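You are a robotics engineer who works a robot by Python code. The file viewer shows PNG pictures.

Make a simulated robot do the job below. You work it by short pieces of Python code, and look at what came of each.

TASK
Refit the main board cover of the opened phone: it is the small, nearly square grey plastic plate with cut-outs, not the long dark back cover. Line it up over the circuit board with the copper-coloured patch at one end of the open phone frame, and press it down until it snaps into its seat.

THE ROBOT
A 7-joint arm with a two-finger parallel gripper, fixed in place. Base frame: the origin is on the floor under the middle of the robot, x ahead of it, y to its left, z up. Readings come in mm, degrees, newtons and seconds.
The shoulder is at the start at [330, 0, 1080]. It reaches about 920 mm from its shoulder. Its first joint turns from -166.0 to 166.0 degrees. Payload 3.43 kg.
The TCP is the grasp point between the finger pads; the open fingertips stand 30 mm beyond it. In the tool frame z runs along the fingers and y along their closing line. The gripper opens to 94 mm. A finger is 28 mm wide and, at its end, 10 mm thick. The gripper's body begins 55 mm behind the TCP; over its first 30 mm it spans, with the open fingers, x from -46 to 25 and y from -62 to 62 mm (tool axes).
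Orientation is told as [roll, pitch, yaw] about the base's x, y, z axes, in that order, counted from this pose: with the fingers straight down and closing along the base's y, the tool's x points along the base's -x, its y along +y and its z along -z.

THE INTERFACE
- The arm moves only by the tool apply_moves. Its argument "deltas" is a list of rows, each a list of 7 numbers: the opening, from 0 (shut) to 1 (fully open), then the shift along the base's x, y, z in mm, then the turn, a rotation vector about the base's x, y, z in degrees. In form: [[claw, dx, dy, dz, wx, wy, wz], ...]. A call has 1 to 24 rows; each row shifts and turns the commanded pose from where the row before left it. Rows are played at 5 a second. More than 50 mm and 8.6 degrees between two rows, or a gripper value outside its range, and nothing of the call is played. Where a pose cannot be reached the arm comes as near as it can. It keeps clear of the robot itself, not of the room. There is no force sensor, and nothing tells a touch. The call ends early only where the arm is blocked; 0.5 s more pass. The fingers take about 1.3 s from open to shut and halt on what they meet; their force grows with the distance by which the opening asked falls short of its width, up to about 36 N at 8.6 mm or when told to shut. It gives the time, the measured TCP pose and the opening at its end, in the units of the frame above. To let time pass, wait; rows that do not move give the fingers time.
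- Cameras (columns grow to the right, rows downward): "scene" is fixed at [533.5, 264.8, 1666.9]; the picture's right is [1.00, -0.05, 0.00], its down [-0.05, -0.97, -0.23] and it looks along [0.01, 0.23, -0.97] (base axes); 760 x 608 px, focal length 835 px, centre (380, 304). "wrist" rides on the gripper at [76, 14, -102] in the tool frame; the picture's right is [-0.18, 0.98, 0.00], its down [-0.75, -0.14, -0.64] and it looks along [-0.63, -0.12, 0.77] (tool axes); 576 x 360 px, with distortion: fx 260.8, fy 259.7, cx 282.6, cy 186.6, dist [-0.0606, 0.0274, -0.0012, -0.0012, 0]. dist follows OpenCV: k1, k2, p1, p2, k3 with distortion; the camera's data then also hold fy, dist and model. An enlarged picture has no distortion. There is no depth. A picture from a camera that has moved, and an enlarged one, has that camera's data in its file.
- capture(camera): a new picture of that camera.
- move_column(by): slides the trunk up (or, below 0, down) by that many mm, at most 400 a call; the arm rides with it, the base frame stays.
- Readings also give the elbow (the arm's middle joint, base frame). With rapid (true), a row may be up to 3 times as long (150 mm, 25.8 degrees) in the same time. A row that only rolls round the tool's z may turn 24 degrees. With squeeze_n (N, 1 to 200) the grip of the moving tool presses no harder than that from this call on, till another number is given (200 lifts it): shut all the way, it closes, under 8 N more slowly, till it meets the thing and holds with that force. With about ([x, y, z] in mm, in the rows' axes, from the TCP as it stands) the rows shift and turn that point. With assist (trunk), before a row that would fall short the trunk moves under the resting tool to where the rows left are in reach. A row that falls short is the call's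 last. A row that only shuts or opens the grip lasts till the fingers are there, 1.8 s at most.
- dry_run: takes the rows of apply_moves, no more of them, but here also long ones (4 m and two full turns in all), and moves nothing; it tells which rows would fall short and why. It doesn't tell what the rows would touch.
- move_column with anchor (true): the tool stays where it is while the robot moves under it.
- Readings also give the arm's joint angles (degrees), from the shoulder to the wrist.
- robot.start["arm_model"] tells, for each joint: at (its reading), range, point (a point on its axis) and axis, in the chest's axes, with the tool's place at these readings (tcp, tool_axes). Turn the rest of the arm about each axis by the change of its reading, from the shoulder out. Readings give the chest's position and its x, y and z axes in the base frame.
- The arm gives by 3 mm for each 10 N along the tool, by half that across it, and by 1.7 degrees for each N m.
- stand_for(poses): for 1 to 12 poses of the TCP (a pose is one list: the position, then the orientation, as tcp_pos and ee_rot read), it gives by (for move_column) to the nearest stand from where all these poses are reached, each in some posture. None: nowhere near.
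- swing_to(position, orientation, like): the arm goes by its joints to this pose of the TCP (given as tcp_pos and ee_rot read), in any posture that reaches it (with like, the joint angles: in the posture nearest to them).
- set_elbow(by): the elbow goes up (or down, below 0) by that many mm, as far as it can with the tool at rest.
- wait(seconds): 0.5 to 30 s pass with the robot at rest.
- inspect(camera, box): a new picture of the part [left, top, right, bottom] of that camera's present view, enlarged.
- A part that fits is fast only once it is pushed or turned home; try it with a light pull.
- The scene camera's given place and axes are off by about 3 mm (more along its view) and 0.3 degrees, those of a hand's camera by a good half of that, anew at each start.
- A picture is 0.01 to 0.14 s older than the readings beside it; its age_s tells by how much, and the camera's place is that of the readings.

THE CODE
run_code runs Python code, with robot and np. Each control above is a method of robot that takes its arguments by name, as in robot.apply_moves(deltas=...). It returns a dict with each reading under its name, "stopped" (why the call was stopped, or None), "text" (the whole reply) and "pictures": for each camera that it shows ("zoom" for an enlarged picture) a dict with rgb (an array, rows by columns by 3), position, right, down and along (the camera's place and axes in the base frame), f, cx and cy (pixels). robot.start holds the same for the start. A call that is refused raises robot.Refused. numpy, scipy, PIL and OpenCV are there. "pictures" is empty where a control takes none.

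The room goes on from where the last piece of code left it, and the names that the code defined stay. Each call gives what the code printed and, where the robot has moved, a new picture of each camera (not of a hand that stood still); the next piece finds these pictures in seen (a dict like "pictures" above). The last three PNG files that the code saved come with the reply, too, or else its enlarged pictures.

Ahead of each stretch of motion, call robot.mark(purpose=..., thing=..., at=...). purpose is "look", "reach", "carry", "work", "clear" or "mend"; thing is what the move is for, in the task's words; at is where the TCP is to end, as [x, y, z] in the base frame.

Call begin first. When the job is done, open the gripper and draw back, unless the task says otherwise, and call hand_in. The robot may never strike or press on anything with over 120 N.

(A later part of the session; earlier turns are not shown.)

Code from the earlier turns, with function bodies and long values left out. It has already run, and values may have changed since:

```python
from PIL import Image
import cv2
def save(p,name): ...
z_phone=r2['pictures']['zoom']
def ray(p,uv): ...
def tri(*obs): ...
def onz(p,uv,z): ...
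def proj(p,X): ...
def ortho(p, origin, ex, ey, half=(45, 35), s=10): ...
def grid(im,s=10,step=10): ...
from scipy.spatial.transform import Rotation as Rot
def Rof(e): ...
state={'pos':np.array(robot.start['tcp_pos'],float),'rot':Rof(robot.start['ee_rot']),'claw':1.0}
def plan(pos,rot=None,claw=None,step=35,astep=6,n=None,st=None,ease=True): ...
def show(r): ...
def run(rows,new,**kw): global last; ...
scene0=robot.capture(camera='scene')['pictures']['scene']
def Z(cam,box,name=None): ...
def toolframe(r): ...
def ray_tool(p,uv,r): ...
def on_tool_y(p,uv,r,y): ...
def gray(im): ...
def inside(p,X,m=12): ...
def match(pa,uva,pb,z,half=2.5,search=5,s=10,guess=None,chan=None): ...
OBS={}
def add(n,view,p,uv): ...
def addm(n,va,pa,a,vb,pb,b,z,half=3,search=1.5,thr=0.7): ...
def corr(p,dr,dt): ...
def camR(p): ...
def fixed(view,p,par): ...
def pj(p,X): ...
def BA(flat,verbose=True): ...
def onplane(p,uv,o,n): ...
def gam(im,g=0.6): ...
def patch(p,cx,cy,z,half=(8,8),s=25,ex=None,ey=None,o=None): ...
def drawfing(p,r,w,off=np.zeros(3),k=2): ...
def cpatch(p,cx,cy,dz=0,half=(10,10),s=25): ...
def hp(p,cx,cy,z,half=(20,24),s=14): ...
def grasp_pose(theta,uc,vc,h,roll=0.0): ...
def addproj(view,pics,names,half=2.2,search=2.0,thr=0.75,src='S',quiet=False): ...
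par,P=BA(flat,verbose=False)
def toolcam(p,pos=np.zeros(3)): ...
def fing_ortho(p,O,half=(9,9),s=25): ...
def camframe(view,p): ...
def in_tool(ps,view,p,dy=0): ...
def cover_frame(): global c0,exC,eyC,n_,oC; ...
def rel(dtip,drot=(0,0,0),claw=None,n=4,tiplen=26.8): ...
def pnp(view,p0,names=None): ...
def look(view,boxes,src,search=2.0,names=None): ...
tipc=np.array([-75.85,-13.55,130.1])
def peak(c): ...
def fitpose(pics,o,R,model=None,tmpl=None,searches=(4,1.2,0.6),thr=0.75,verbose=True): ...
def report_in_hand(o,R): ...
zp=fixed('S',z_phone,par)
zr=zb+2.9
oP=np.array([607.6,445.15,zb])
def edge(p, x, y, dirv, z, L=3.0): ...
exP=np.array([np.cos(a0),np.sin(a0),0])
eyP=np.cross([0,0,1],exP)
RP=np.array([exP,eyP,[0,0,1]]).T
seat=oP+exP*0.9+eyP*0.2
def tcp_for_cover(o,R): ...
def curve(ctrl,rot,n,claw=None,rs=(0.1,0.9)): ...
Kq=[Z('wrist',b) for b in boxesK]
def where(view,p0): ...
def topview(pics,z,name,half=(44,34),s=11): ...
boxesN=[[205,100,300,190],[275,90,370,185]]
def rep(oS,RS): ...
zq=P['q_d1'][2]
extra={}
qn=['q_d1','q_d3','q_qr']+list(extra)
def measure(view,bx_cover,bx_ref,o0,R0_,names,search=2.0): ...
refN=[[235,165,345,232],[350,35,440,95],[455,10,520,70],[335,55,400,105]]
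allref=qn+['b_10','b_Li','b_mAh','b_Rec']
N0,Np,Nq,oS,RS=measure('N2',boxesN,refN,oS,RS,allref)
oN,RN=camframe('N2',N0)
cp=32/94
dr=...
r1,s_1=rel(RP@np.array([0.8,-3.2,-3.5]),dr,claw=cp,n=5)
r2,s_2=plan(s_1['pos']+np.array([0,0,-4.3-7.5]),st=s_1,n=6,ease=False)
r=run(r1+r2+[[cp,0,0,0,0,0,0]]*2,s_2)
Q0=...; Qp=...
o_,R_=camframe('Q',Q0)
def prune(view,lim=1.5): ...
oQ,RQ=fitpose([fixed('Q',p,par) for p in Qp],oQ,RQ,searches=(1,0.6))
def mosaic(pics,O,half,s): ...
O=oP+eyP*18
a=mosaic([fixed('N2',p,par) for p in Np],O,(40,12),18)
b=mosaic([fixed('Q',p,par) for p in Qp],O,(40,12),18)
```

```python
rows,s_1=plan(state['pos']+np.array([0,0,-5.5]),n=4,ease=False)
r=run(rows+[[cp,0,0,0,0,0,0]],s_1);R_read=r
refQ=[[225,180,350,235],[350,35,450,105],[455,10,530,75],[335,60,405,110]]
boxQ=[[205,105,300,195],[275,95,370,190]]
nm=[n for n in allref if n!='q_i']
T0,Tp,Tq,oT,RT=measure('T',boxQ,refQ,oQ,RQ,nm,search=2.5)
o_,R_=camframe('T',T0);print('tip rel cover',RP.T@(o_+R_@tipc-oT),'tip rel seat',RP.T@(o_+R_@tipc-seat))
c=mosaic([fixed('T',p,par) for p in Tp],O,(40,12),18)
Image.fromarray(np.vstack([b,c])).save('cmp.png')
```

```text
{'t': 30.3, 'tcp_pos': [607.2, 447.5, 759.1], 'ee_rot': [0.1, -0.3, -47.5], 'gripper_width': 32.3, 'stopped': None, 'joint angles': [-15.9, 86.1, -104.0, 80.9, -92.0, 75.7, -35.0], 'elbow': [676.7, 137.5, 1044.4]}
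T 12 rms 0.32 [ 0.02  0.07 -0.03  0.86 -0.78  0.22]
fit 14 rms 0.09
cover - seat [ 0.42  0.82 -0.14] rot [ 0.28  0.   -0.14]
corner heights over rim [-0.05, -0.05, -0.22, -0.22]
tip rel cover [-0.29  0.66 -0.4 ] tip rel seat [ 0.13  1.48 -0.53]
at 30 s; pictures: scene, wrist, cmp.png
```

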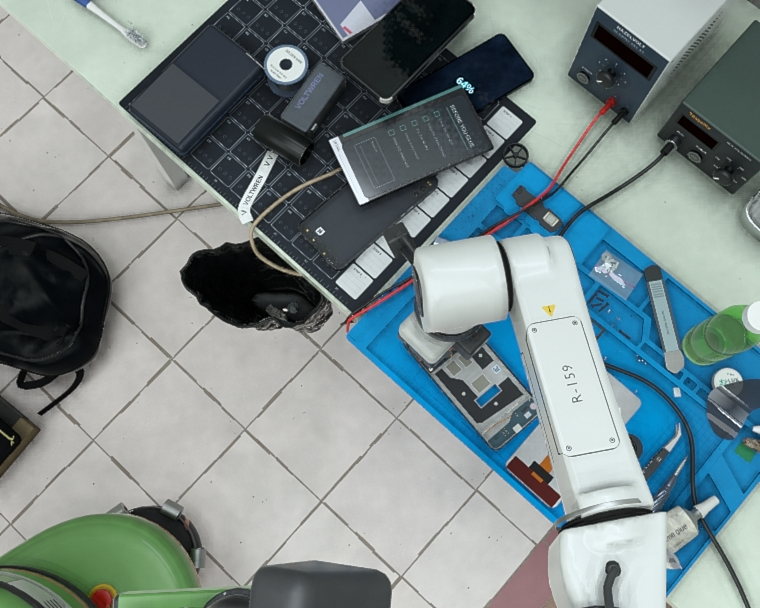

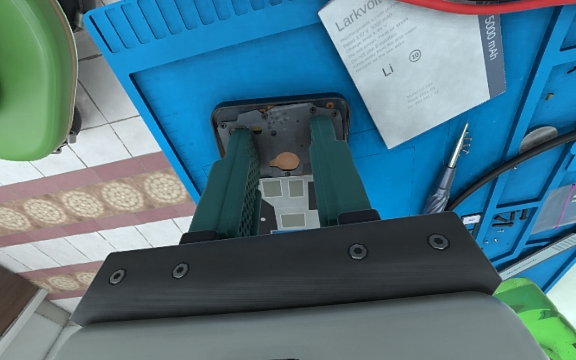

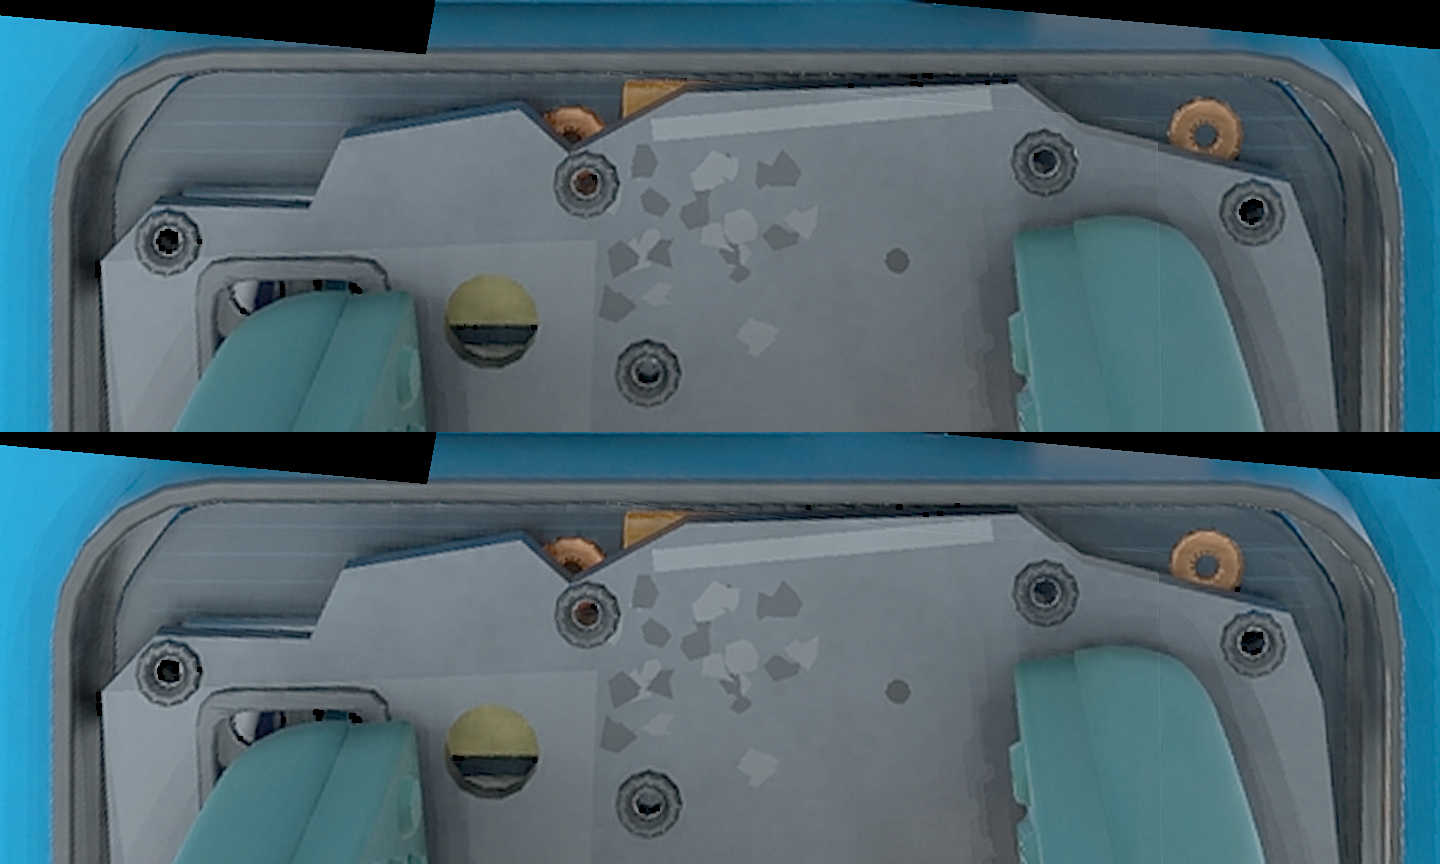

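```python
r1,s_1=plan([state['pos'][0],state['pos'][1],758.2],n=3)
r2,s_2=plan(s_1['pos']+RP@np.array([-1.2,-2.0,0]),st=s_1,n=3,ease=False)
r=run(r1+r2,s_2);U_read=r
phn=[n for n in qn if n!='q_i']
U0,Up,Uq,oU,RU=measure('U',boxQ,refQ,oT,RT,nm,search=3.5)
prune('U',99)
o_,R_=camframe('U',U0);print('tip rel cover',RP.T@(o_+R_@tipc-oU),'tip rel seat',RP.T@(o_+R_@tipc-seat))
d=mosaic([fixed('U',p,par) for p in Up],O,(40,12),18)
Image.fromarray(np.vstack([c,d])).save('cmp.png')
```

```text
{'t': 31.6, 'tcp_pos': [607.3, 445.6, 759.3], 'ee_rot': [0.3, -0.1, -47.4], 'gripper_width': 31.8, 'stopped': None, 'joint angles': [-15.6, 86.3, -104.0, 81.7, -92.1, 75.6, -34.6], 'elbow': [678.5, 133.2, 1047.2]}
U 12 rms 0.19 [ 0.13  0.21  0.03  0.46 -0.79  1.32]
fit 15 rms 0.07
cover - seat [-0.48  0.14  0.18] rot [ 0.46 -0.05 -0.08]
corner heights over rim [0.28, 0.36, 0.08, 0.01]
b_10 [-0.3  -0.22]; b_Li [0.15 0.21]; b_mAh [0.1  0.17]; b_Rec [ 0.06 -0.11]; q_d1 [0.31 0.35]; q_b [-0.38 -0.1 ]; q_c [-0.1  -0.01]; q_e [-0.13 -0.17]; q_f [-0.1  -0.16]; q_g [ 0.04 -0.19]; q_j [0.22 0.25]; q_k [ 0.12 -0.03]; 
tip rel cover [-0.43  0.64 -0.13] tip rel seat [-0.91  0.78  0.05]
at 32 s; pictures: scene, wrist, cmp.png
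```

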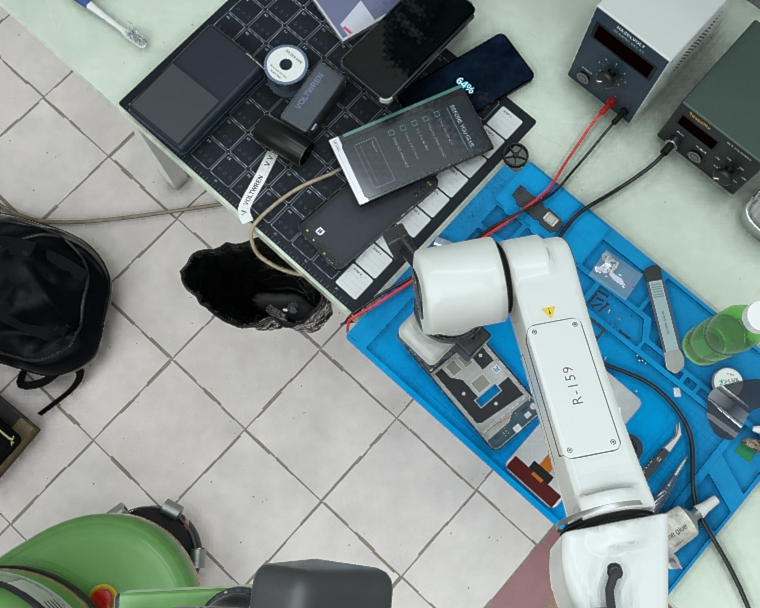

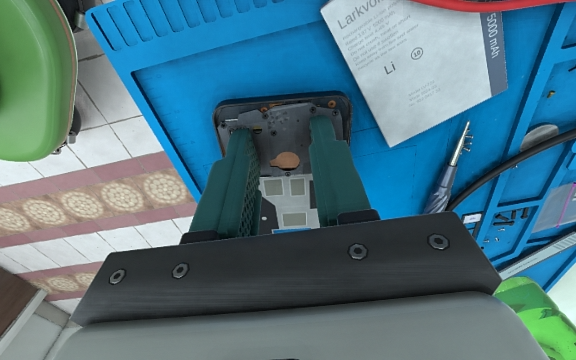

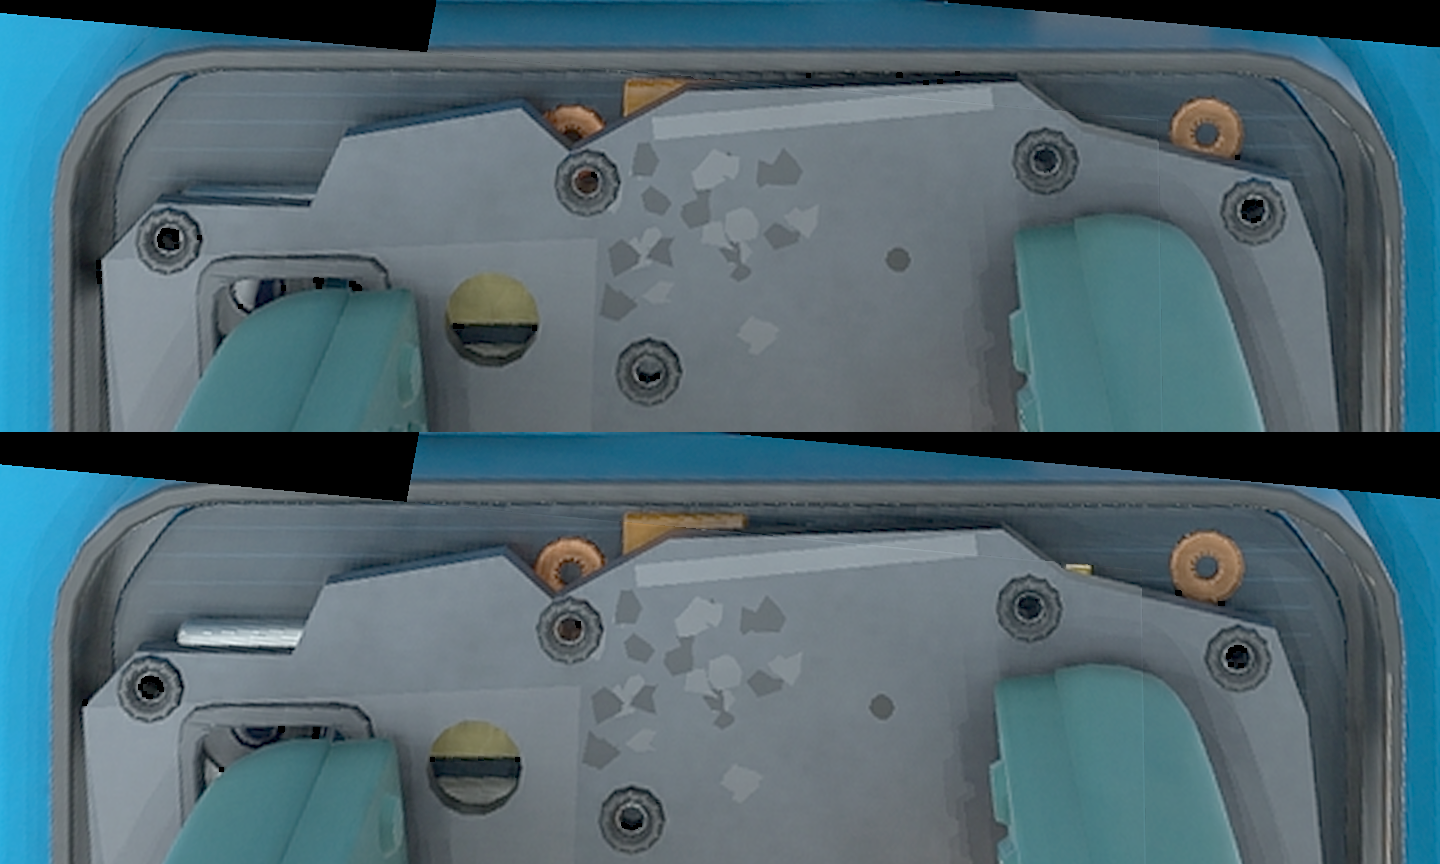

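```python
r1,s_1=plan(state['pos']+np.array([0,0,5.0]),n=2)
r=run(r1,s_1);V_read=r
V0,Vp,Vq,oV,RV=measure('V',[[205,100,300,190],[275,90,370,185]],[[225,172,350,235],[350,35,450,105],[455,10,530,75],[335,55,405,110]],oU,RU,nm,search=3.0)
prune('V',99)
o_,R_=camframe('V',V0);print('tip rel cover',RP.T@(o_+R_@tipc-oV),'tip rel seat',RP.T@(o_+R_@tipc-seat))
e=mosaic([fixed('V',p,par) for p in Vp],O,(40,12),18)
Image.fromarray(np.vstack([d,e])).save('cmp.png')
```

```text
{'t': 32.4, 'tcp_pos': [607.2, 444.4, 762.6], 'ee_rot': [0.4, -0.3, -47.5], 'gripper_width': 31.9, 'stopped': None, 'joint angles': [-15.5, 86.6, -103.9, 82.0, -91.9, 75.9, -34.4], 'elbow': [678.0, 134.3, 1050.5]}
V 12 rms 0.18 [ 0.14  0.26 -0.02 -0.28 -1.32  0.69]
fit 15 rms 0.07
cover - seat [-0.8  -0.13  0.2 ] rot [ 0.5   0.05 -0.09]
corner heights over rim [0.37, 0.33, 0.03, 0.07]
b_10 [-0.21 -0.2 ]; b_Li [-0.05 -0.  ]; b_mAh [0.15 0.26]; b_Rec [ 0.12 -0.07]; q_d1 [0.23 0.4 ]; q_b [0.18 0.22]; q_c [-0.13  0.01]; q_e [-0.14 -0.14]; q_f [-0.26 -0.38]; q_g [-0.03 -0.17]; q_j [0.1  0.05]; q_k [0.04 0.01]; 
tip rel cover [-1.06 -0.16  2.93] tip rel seat [-1.86 -0.3   3.14]
at 32 s; pictures: scene, wrist, cmp.png
```

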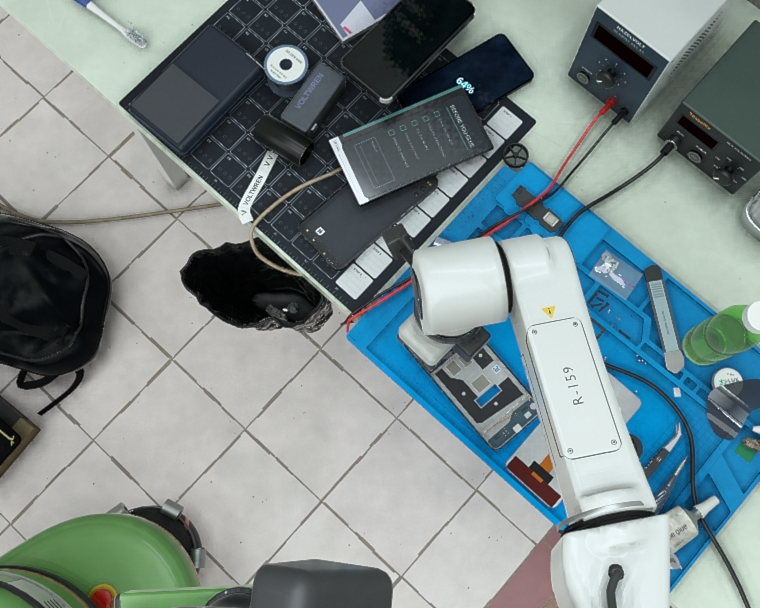

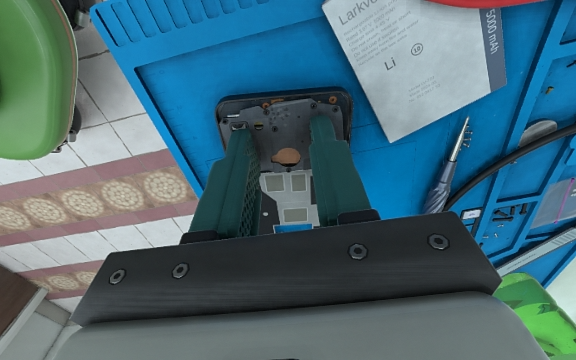

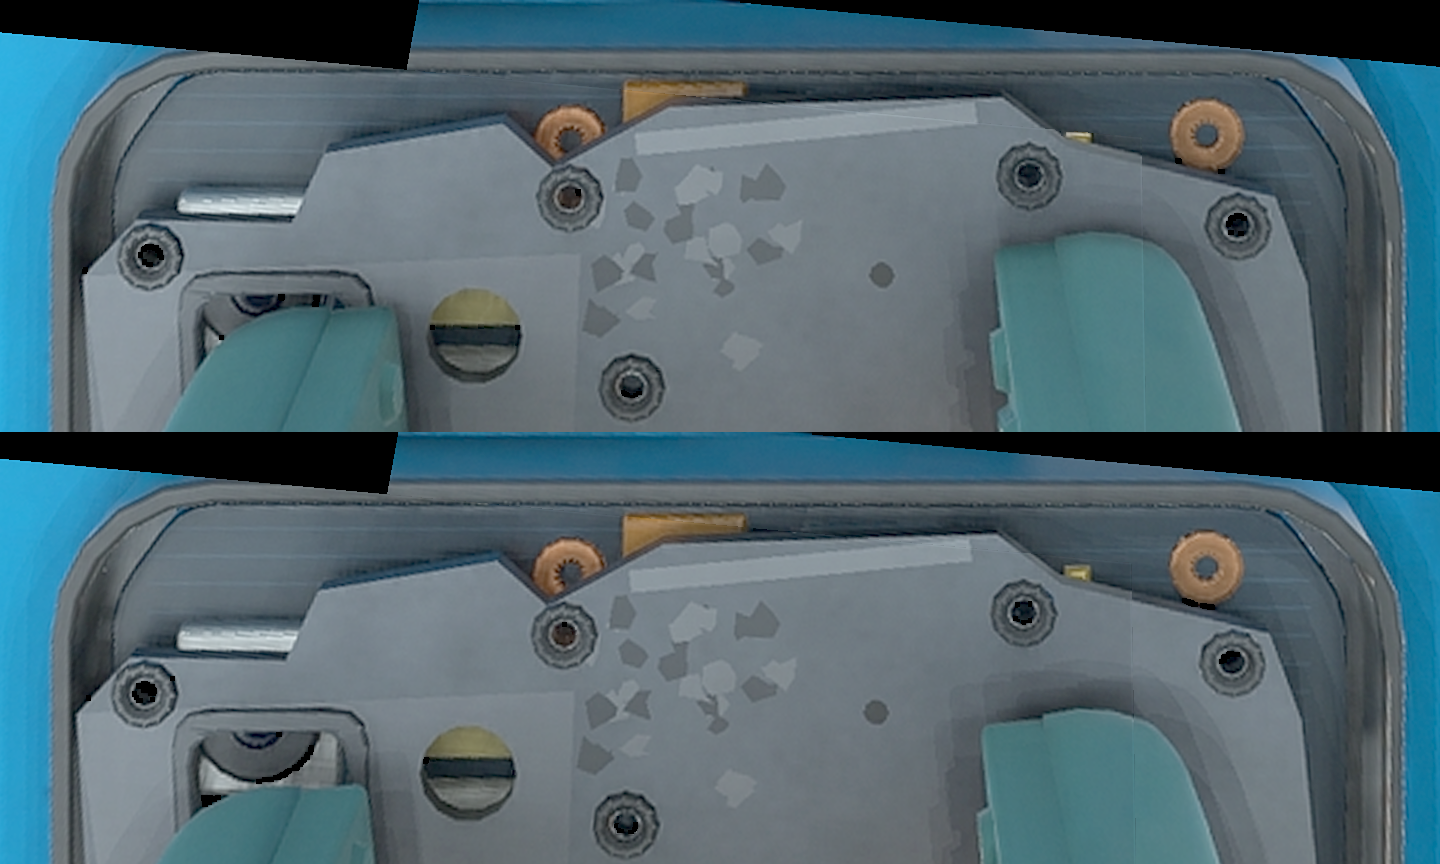

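```python
robot.mark(purpose='mend',thing='main board cover',at=[607.4,447.0,759.3])
r1,s_1=plan([state['pos'][0],state['pos'][1],758.6],n=3)
r2,s_2=plan(s_1['pos']+RP@np.array([1.0,1.4,0]),st=s_1,n=3,ease=False)
r=run(r1+r2,s_2)
def check(view,o0,R0_,bx=boxQ,ref=refQ):
    p0,pc,pq,o,R=measure(view,bx,ref,o0,R0_,nm,search=3.0)
    o_,R_=camframe(view,p0);print('tip rel cover',RP.T@(o_+R_@tipc-o),'tip rel seat',RP.T@(o_+R_@tipc-seat))
    return mosaic([fixed(view,p,par) for p in pc],O,(40,12),18),o,R
m1,oX,RX=check('X1',oV,RV)
Image.fromarray(np.vstack([e,m1])).save('cmp.png')
```

```text
{'t': 33.7, 'tcp_pos': [607.1, 445.5, 759.9], 'ee_rot': [0.1, -0.4, -47.4], 'gripper_width': 32.0, 'stopped': None, 'joint angles': [-15.6, 86.3, -104.1, 81.5, -91.9, 75.8, -34.7], 'elbow': [676.4, 132.1, 1046.6]}
X1 12 rms 0.18 [ 0.04  0.31  0.05  0.29 -0.97  1.24]
fit 14 rms 0.07
cover - seat [-0.77 -0.06  0.28] rot [ 0.47  0.04 -0.16]
corner heights over rim [0.44, 0.41, 0.12, 0.16]
tip rel cover [-0.47 -0.12 -0.08] tip rel seat [-1.24 -0.17  0.2 ]
at 34 s; pictures: scene, wrist, cmp.png
```

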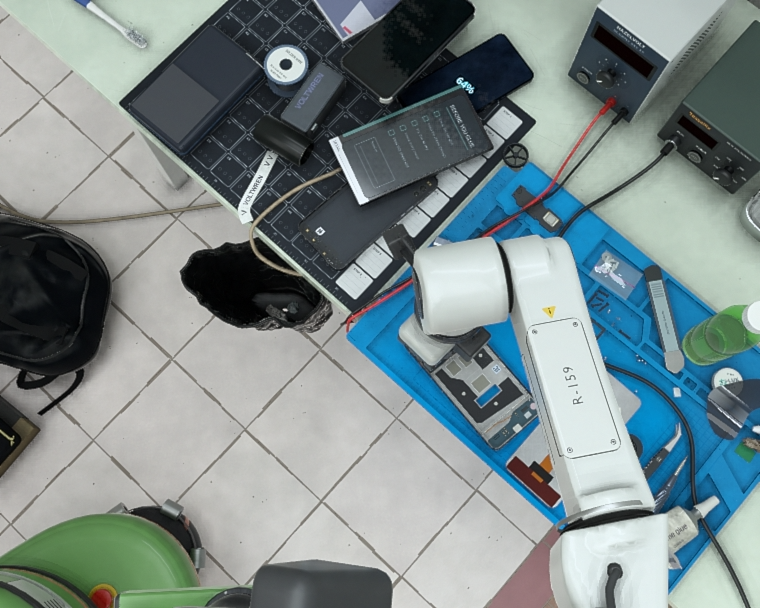

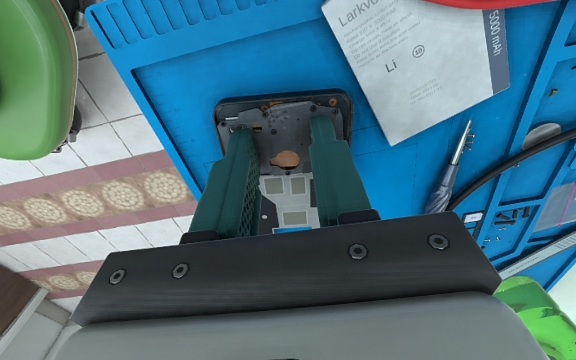

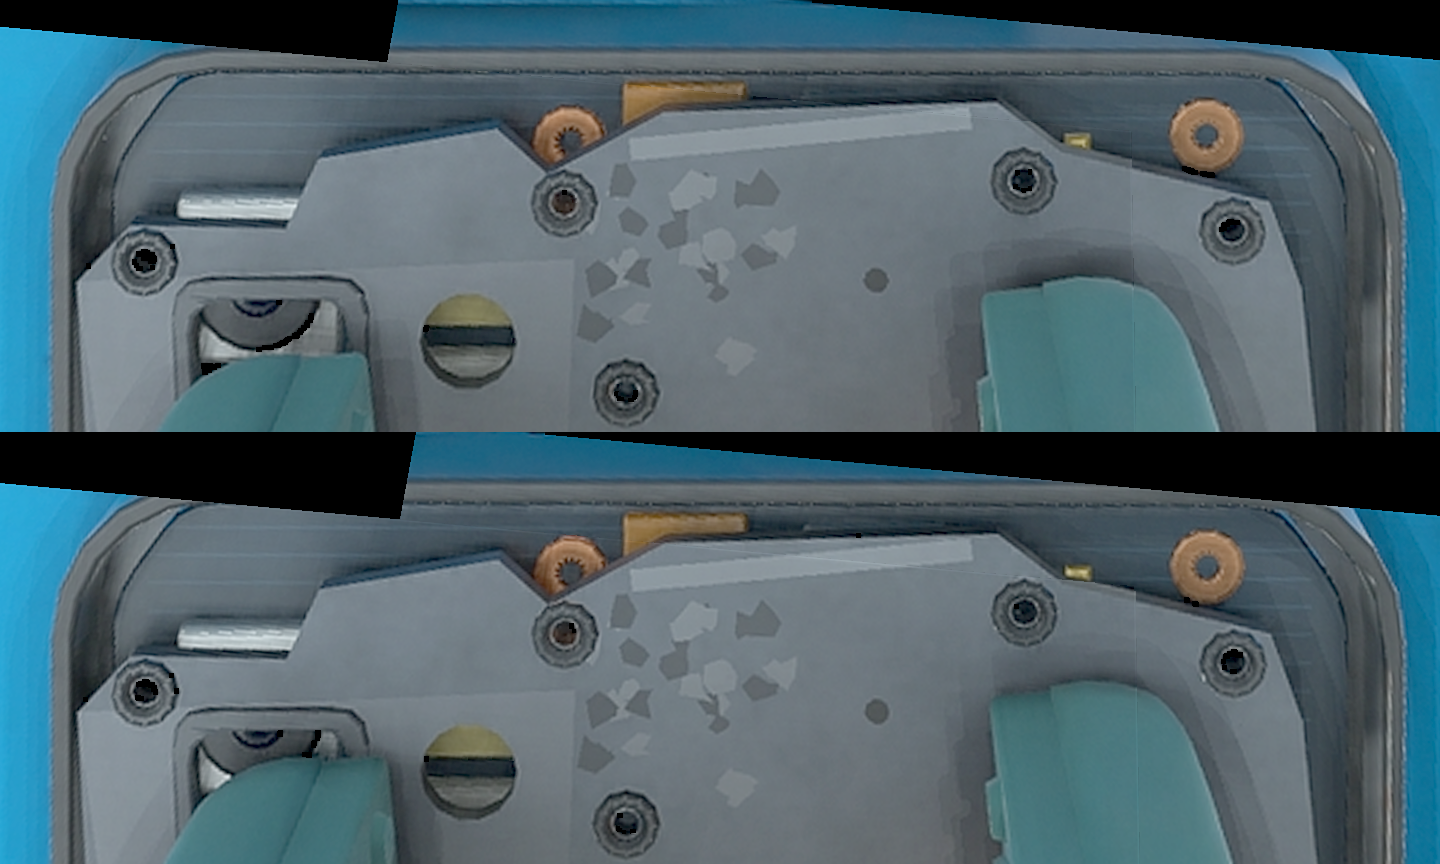

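```python
r2,s_2=plan(state['pos']+RP@np.array([0.9,0.4,0.9]),n=3,ease=False)
r=run(r2,s_2)
m2,oX,RX=check('X2',oX,RX)
Image.fromarray(np.vstack([m1,m2])).save('cmp.png')
```

```text
{'t': 34.6, 'tcp_pos': [607.5, 446.2, 759.2], 'ee_rot': [0.1, -0.5, -47.3], 'gripper_width': 32.0, 'stopped': None, 'joint angles': [-15.8, 86.3, -104.1, 81.3, -91.9, 75.8, -34.9], 'elbow': [676.7, 134.5, 1048.3]}
X2 12 rms 0.2 [ 0.11  0.27 -0.06  0.36 -1.01 -1.54]
fit 15 rms 0.09
cover - seat [-0.75 -0.02  0.28] rot [ 0.44  0.02 -0.17]
corner heights over rim [0.42, 0.4, 0.14, 0.16]
tip rel cover [ 0.33  0.48 -0.  ] tip rel seat [-0.42  0.46  0.28]
at 35 s; pictures: scene, wrist, cmp.png
```

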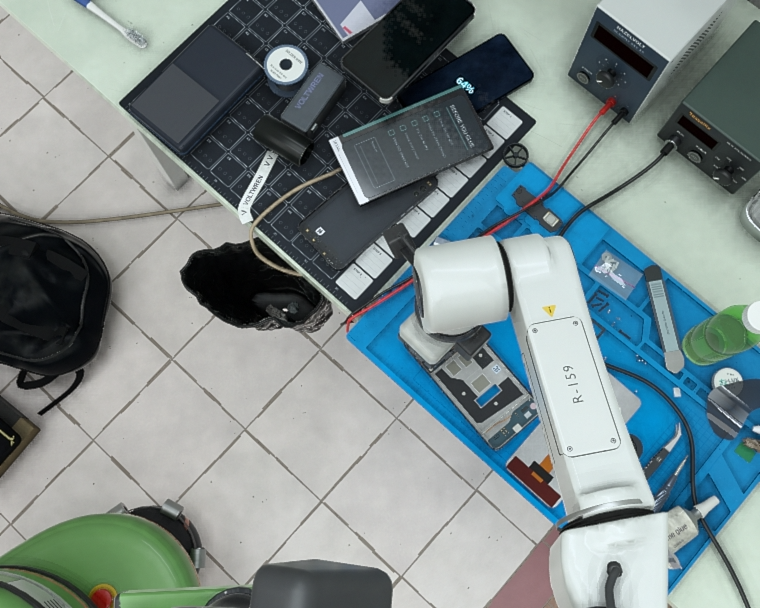

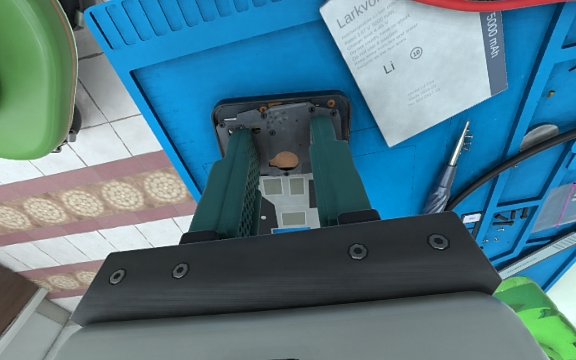

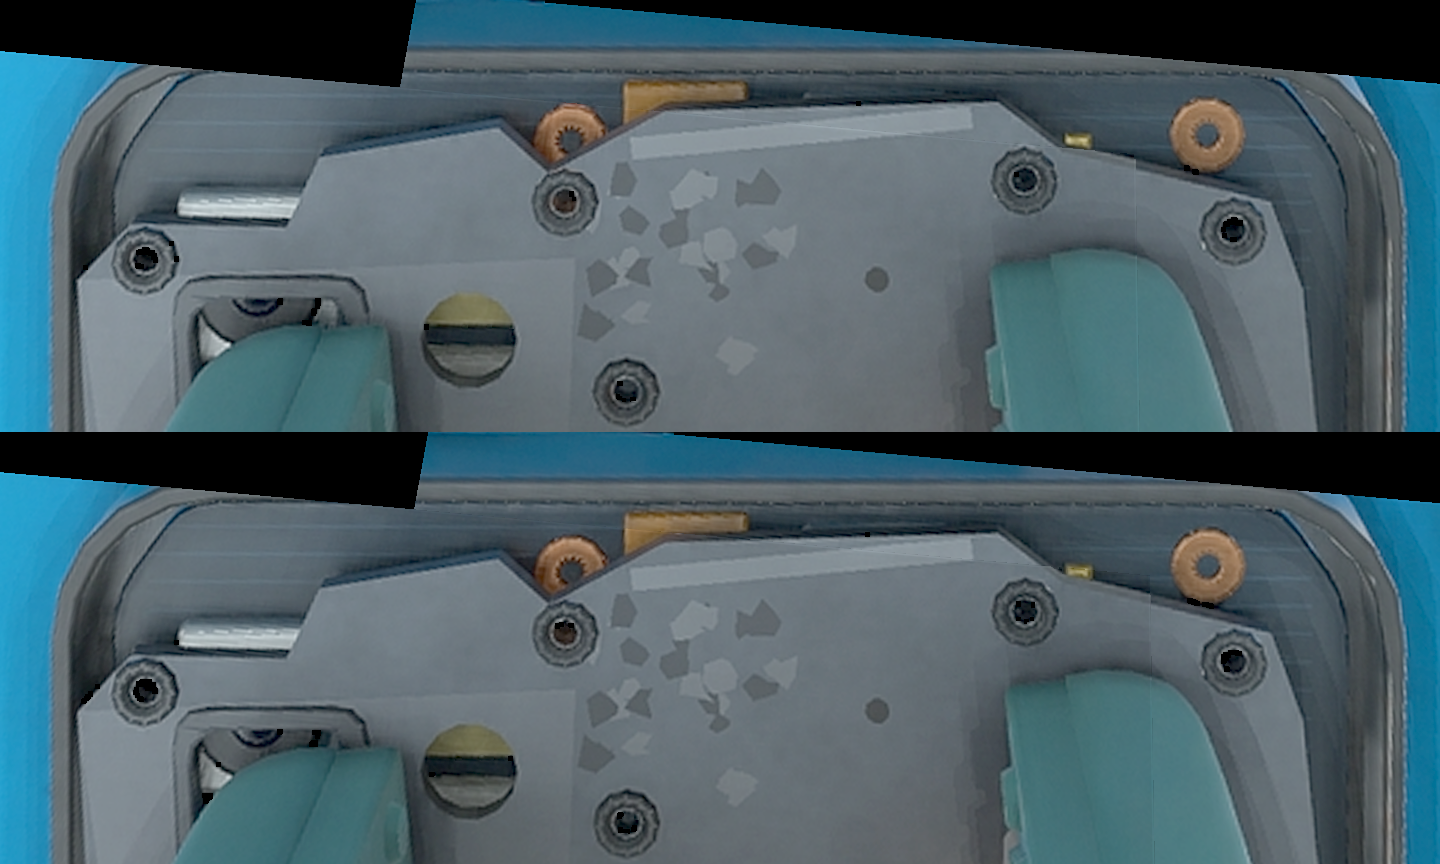

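```python
robot.mark(purpose='work',thing='main board cover',at=[607.5,446.2,759.0])
r1,s_1=plan([state['pos'][0],state['pos'][1],751.0],n=6,ease=False)
r=run(r1+[[cp,0,0,0,0,0,0]]*2,s_1)
m3,oX,RX=check('X3',oX,RX)
Image.fromarray(np.vstack([m2,m3])).save('cmp.png')
```

```text
{'t': 36.3, 'tcp_pos': [607.6, 446.6, 758.9], 'ee_rot': [0.0, -0.3, -47.4], 'gripper_width': 32.0, 'stopped': None, 'joint angles': [-15.9, 86.2, -104.1, 80.9, -91.8, 75.8, -35.1], 'elbow': [676.1, 137.4, 1048.4]}
X3 12 rms 0.26 [ 0.05  0.34 -0.09  0.5  -0.9  -1.33]
fit 15 rms 0.09
cover - seat [-0.66  0.16  0.44] rot [ 0.41  0.18 -0.23]
corner heights over rim [0.66, 0.47, 0.21, 0.41]
tip rel cover [ 0.48  0.57 -0.32] tip rel seat [-0.19  0.73  0.11]
at 36 s; pictures: scene, wrist, cmp.png
```

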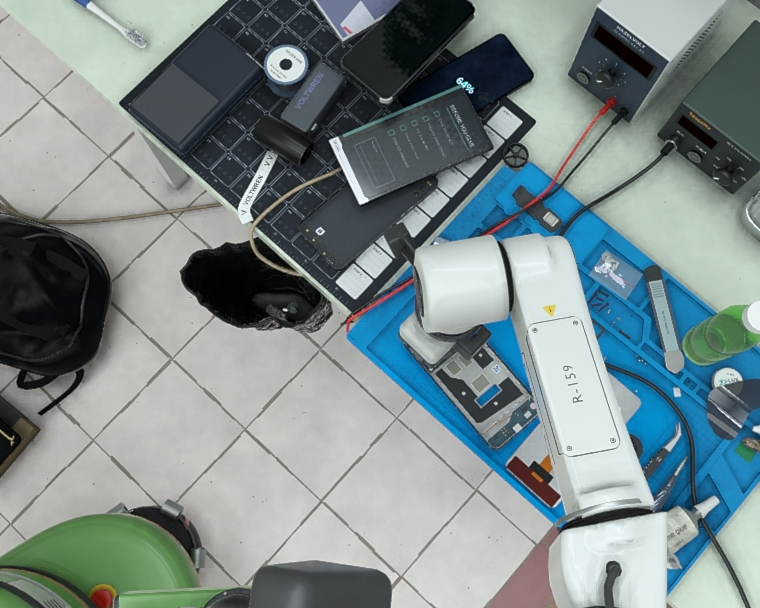

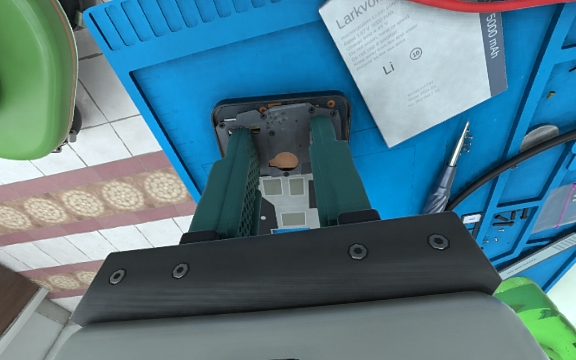

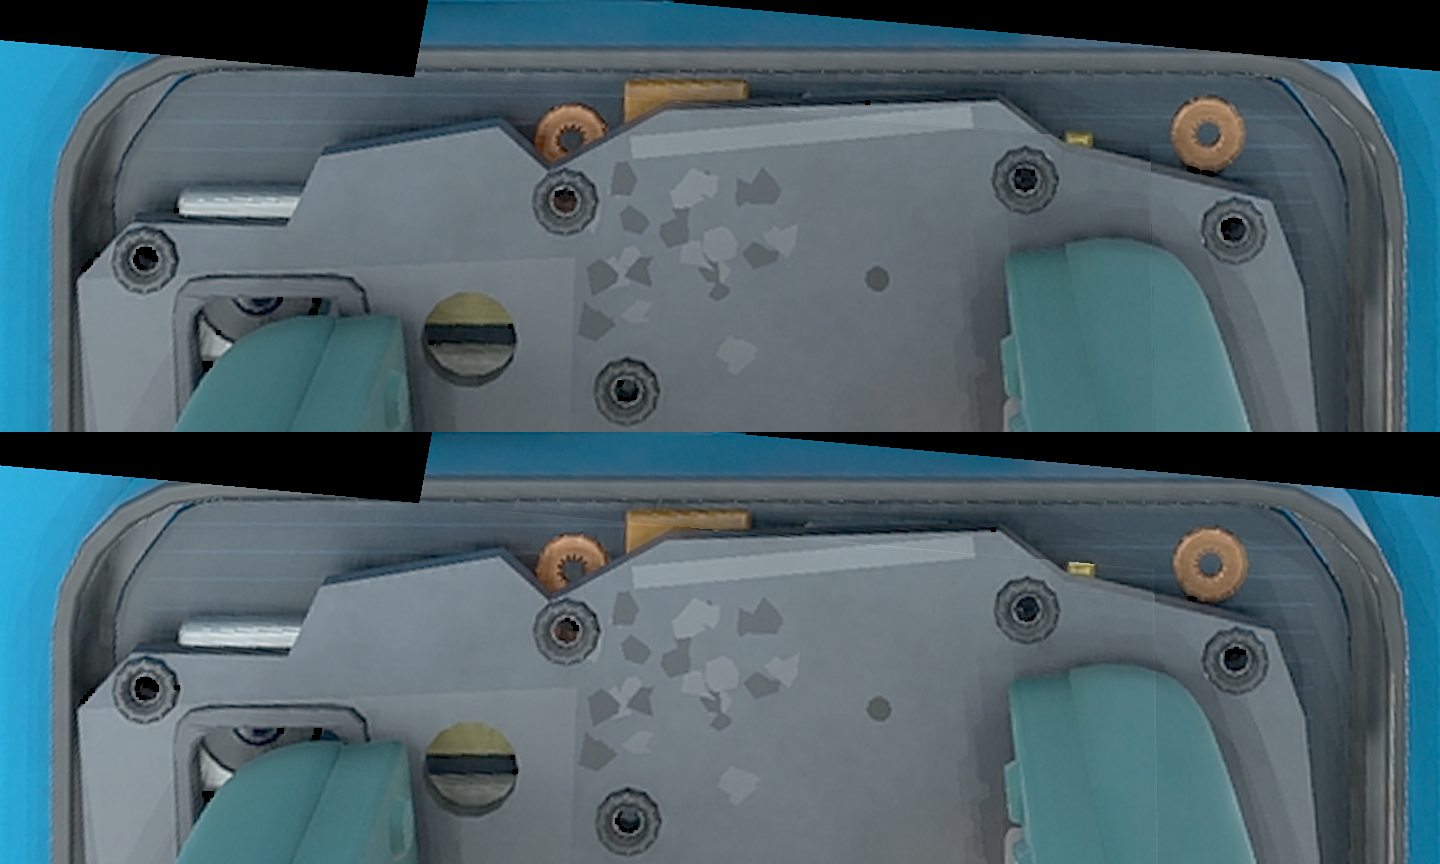

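```python
r1,s_1=plan([state['pos'][0],state['pos'][1],758.5],n=3)
r2,s_2=plan(s_1['pos']+RP@np.array([1.8,1.4,0]),st=s_1,n=3,ease=False)
r=run(r1+r2,s_2)
m4,oX,RX=check('X4',oX,RX)
prune('X4',99)
Image.fromarray(np.vstack([m3,m4])).save('cmp.png')
```

```text
{'t': 37.7, 'tcp_pos': [608.4, 448.4, 759.2], 'ee_rot': [0.1, -0.3, -47.4], 'gripper_width': 32.0, 'stopped': None, 'joint angles': [-16.1, 86.3, -104.0, 80.7, -91.8, 75.9, -35.1], 'elbow': [676.6, 134.1, 1048.3]}
X4 11 rms 0.29 [ 0.02  0.43 -0.02  0.13 -0.26  1.12]
fit 15 rms 0.08
cover - seat [-0.59  0.37  0.7 ] rot [ 0.45  0.2  -0.29]
corner heights over rim [0.95, 0.74, 0.46, 0.67]
tip rel cover [ 1.71  1.4  -0.04] tip rel seat [1.12 1.77 0.66]
b_10 [-0.33 -0.1 ]; b_Li [-0.01 -0.14]; b_mAh [0.12 0.18]; b_Rec [ 0.34 -0.01]; q_d1 [0.81 0.02]; q_c [-0.18  0.21]; q_e [-0.34  0.01]; q_f [-0.53 -0.05]; q_g [-0.3  -0.17]; q_j [0.52 0.19]; q_k [ 0.01 -0.03];
at 38 s; pictures: scene, wrist, cmp.png
```

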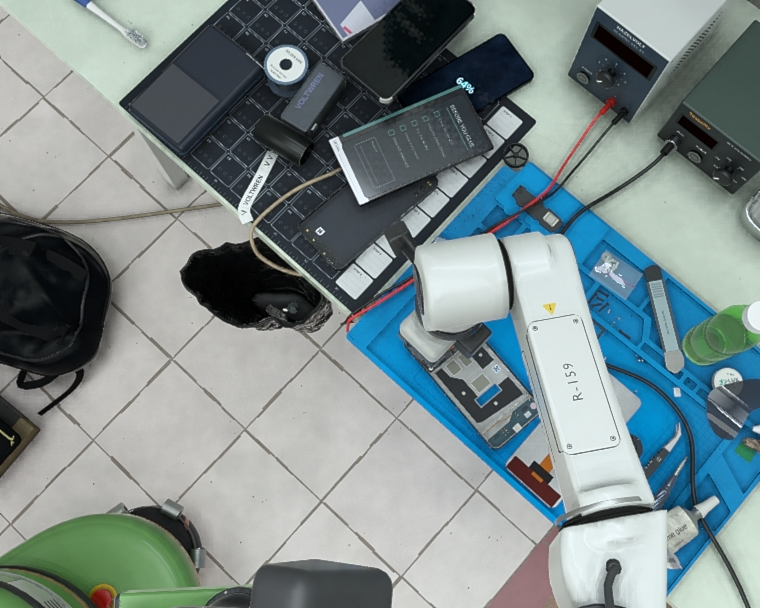

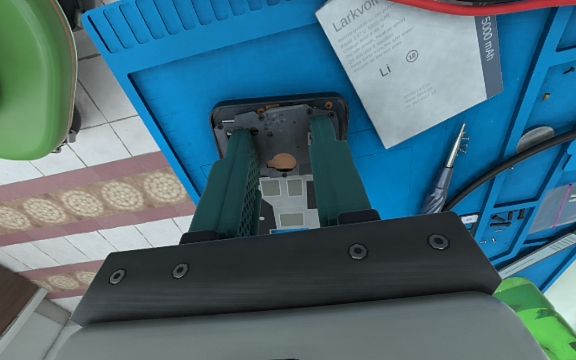

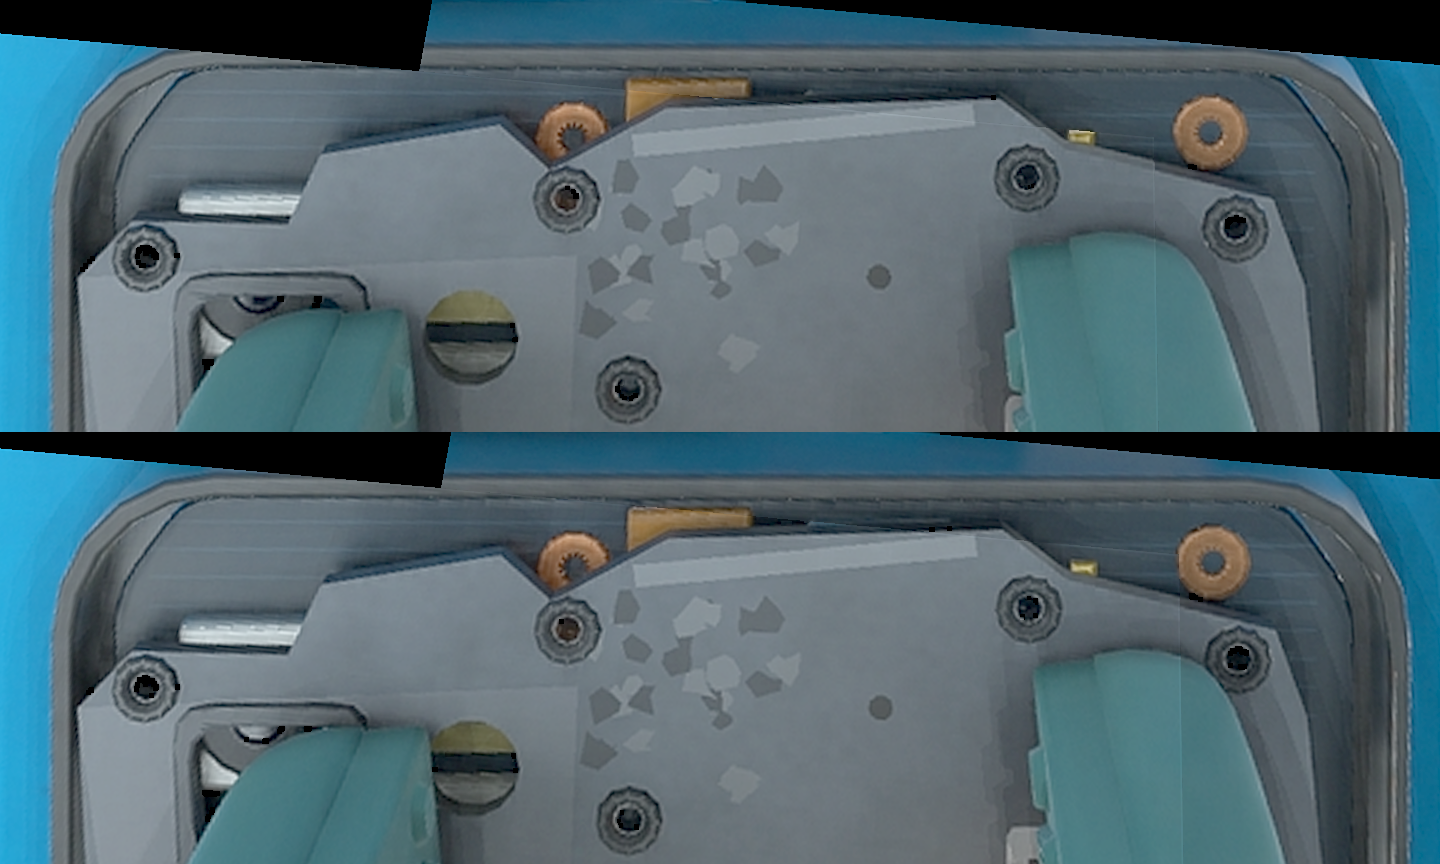

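```python
pe=state['pos']+np.array([0,0,100.])
robot.mark(purpose='clear',thing='main board cover',at=[float(x) for x in pe])
rows,s_1=plan(pe,claw=1.0,n=9)
for i,r_ in enumerate(rows): r_[0]=cp if i<1 else 1.0
r=run(rows,s_1)
Y0=robot.capture(camera='wrist')['pictures']['wrist']
uv=pj(fixed('X4',Y0,par),oP);print(uv)
Y1=Z('wrist',[int(uv[0]-62),max(0,int(uv[1]-42)),int(uv[0]+62),int(uv[1]+40)],'Y1.png')
Y2=Z('wrist',[int(uv[0]-55),int(uv[1]+15),int(uv[0]+55),int(uv[1]+95)])
# phone pose from its own marks only, then the cover against it
PMn=['p_o2','q_d1','q_d2','q_d3','q_qr','q_a','q_b','q_c','q_e','q_f','q_g','q_h','q_j','q_k','t_l','t_r']
Y3=Z('wrist',[int(uv[0]-50),int(uv[1]+60),int(uv[0]+50),int(uv[1]+135)])
addproj('Y',[Y1,Y2,Y3],PMn+['r_pink','r_sq2'],src='S',half=3.0,search=3,thr=0.85,quiet=True);pnp('Y',Y0);prune('Y',1.0);pnp('Y',Y0)
oY,RY=fitpose([fixed('Y',Y1,par)],oV,RV,searches=(2.5,1,0.6));rep(oY,RY)
topview([fixed('Y',Y1,par)],zr,'Ytop.png')
sc=robot.capture(camera='scene')['pictures']['scene']
Image.fromarray(np.hstack([scene0['rgb'][:330,220:560],sc['rgb'][:330,220:560]])).resize((1360,660)).save('sc.png')
```

```text
{'t': 39.9, 'tcp_pos': [609.1, 449.3, 857.0], 'ee_rot': [0.1, -0.3, -47.2], 'gripper_width': 94.0, 'stopped': None, 'joint angles': [-14.8, 94.2, -98.2, 83.6, -85.1, 82.6, -34.9], 'elbow': [681.1, 130.2, 1102.7]}
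[280.99  88.07]
Y 14 rms 0.09 [-0.05  0.04  0.26 -0.46 -0.88 -0.53]
q_d1 [-0.09  0.07]; q_d2 [-0.06 -0.06]; q_qr [-0.06  0.18]; q_d3 [-0.12 -0.08]; r_pink [0.13 0.05]; r_sq2 [-0.07 -0.11]; q_b [-0.01 -0.11]; q_c [ 0.03 -0.05]; q_e [ 0.02 -0.12]; q_f [ 0.04 -0.03]; q_g [ 0.05 -0.03]; q_h [-0.07  0.01]; q_j [0.11 0.23]; q_k [0.11 0.05]; 
Y 14 rms 0.09 [-0.05  0.04  0.26 -0.46 -0.88 -0.53]
fit 10 rms 0.06
cover - seat [-0.92 -0.39 -0.11] rot [0.46 0.13 0.06]
corner heights over rim [0.09, -0.03, -0.32, -0.19]
at 40 s; pictures: scene, wrist, Y1.png, Ytop.png, sc.png
```

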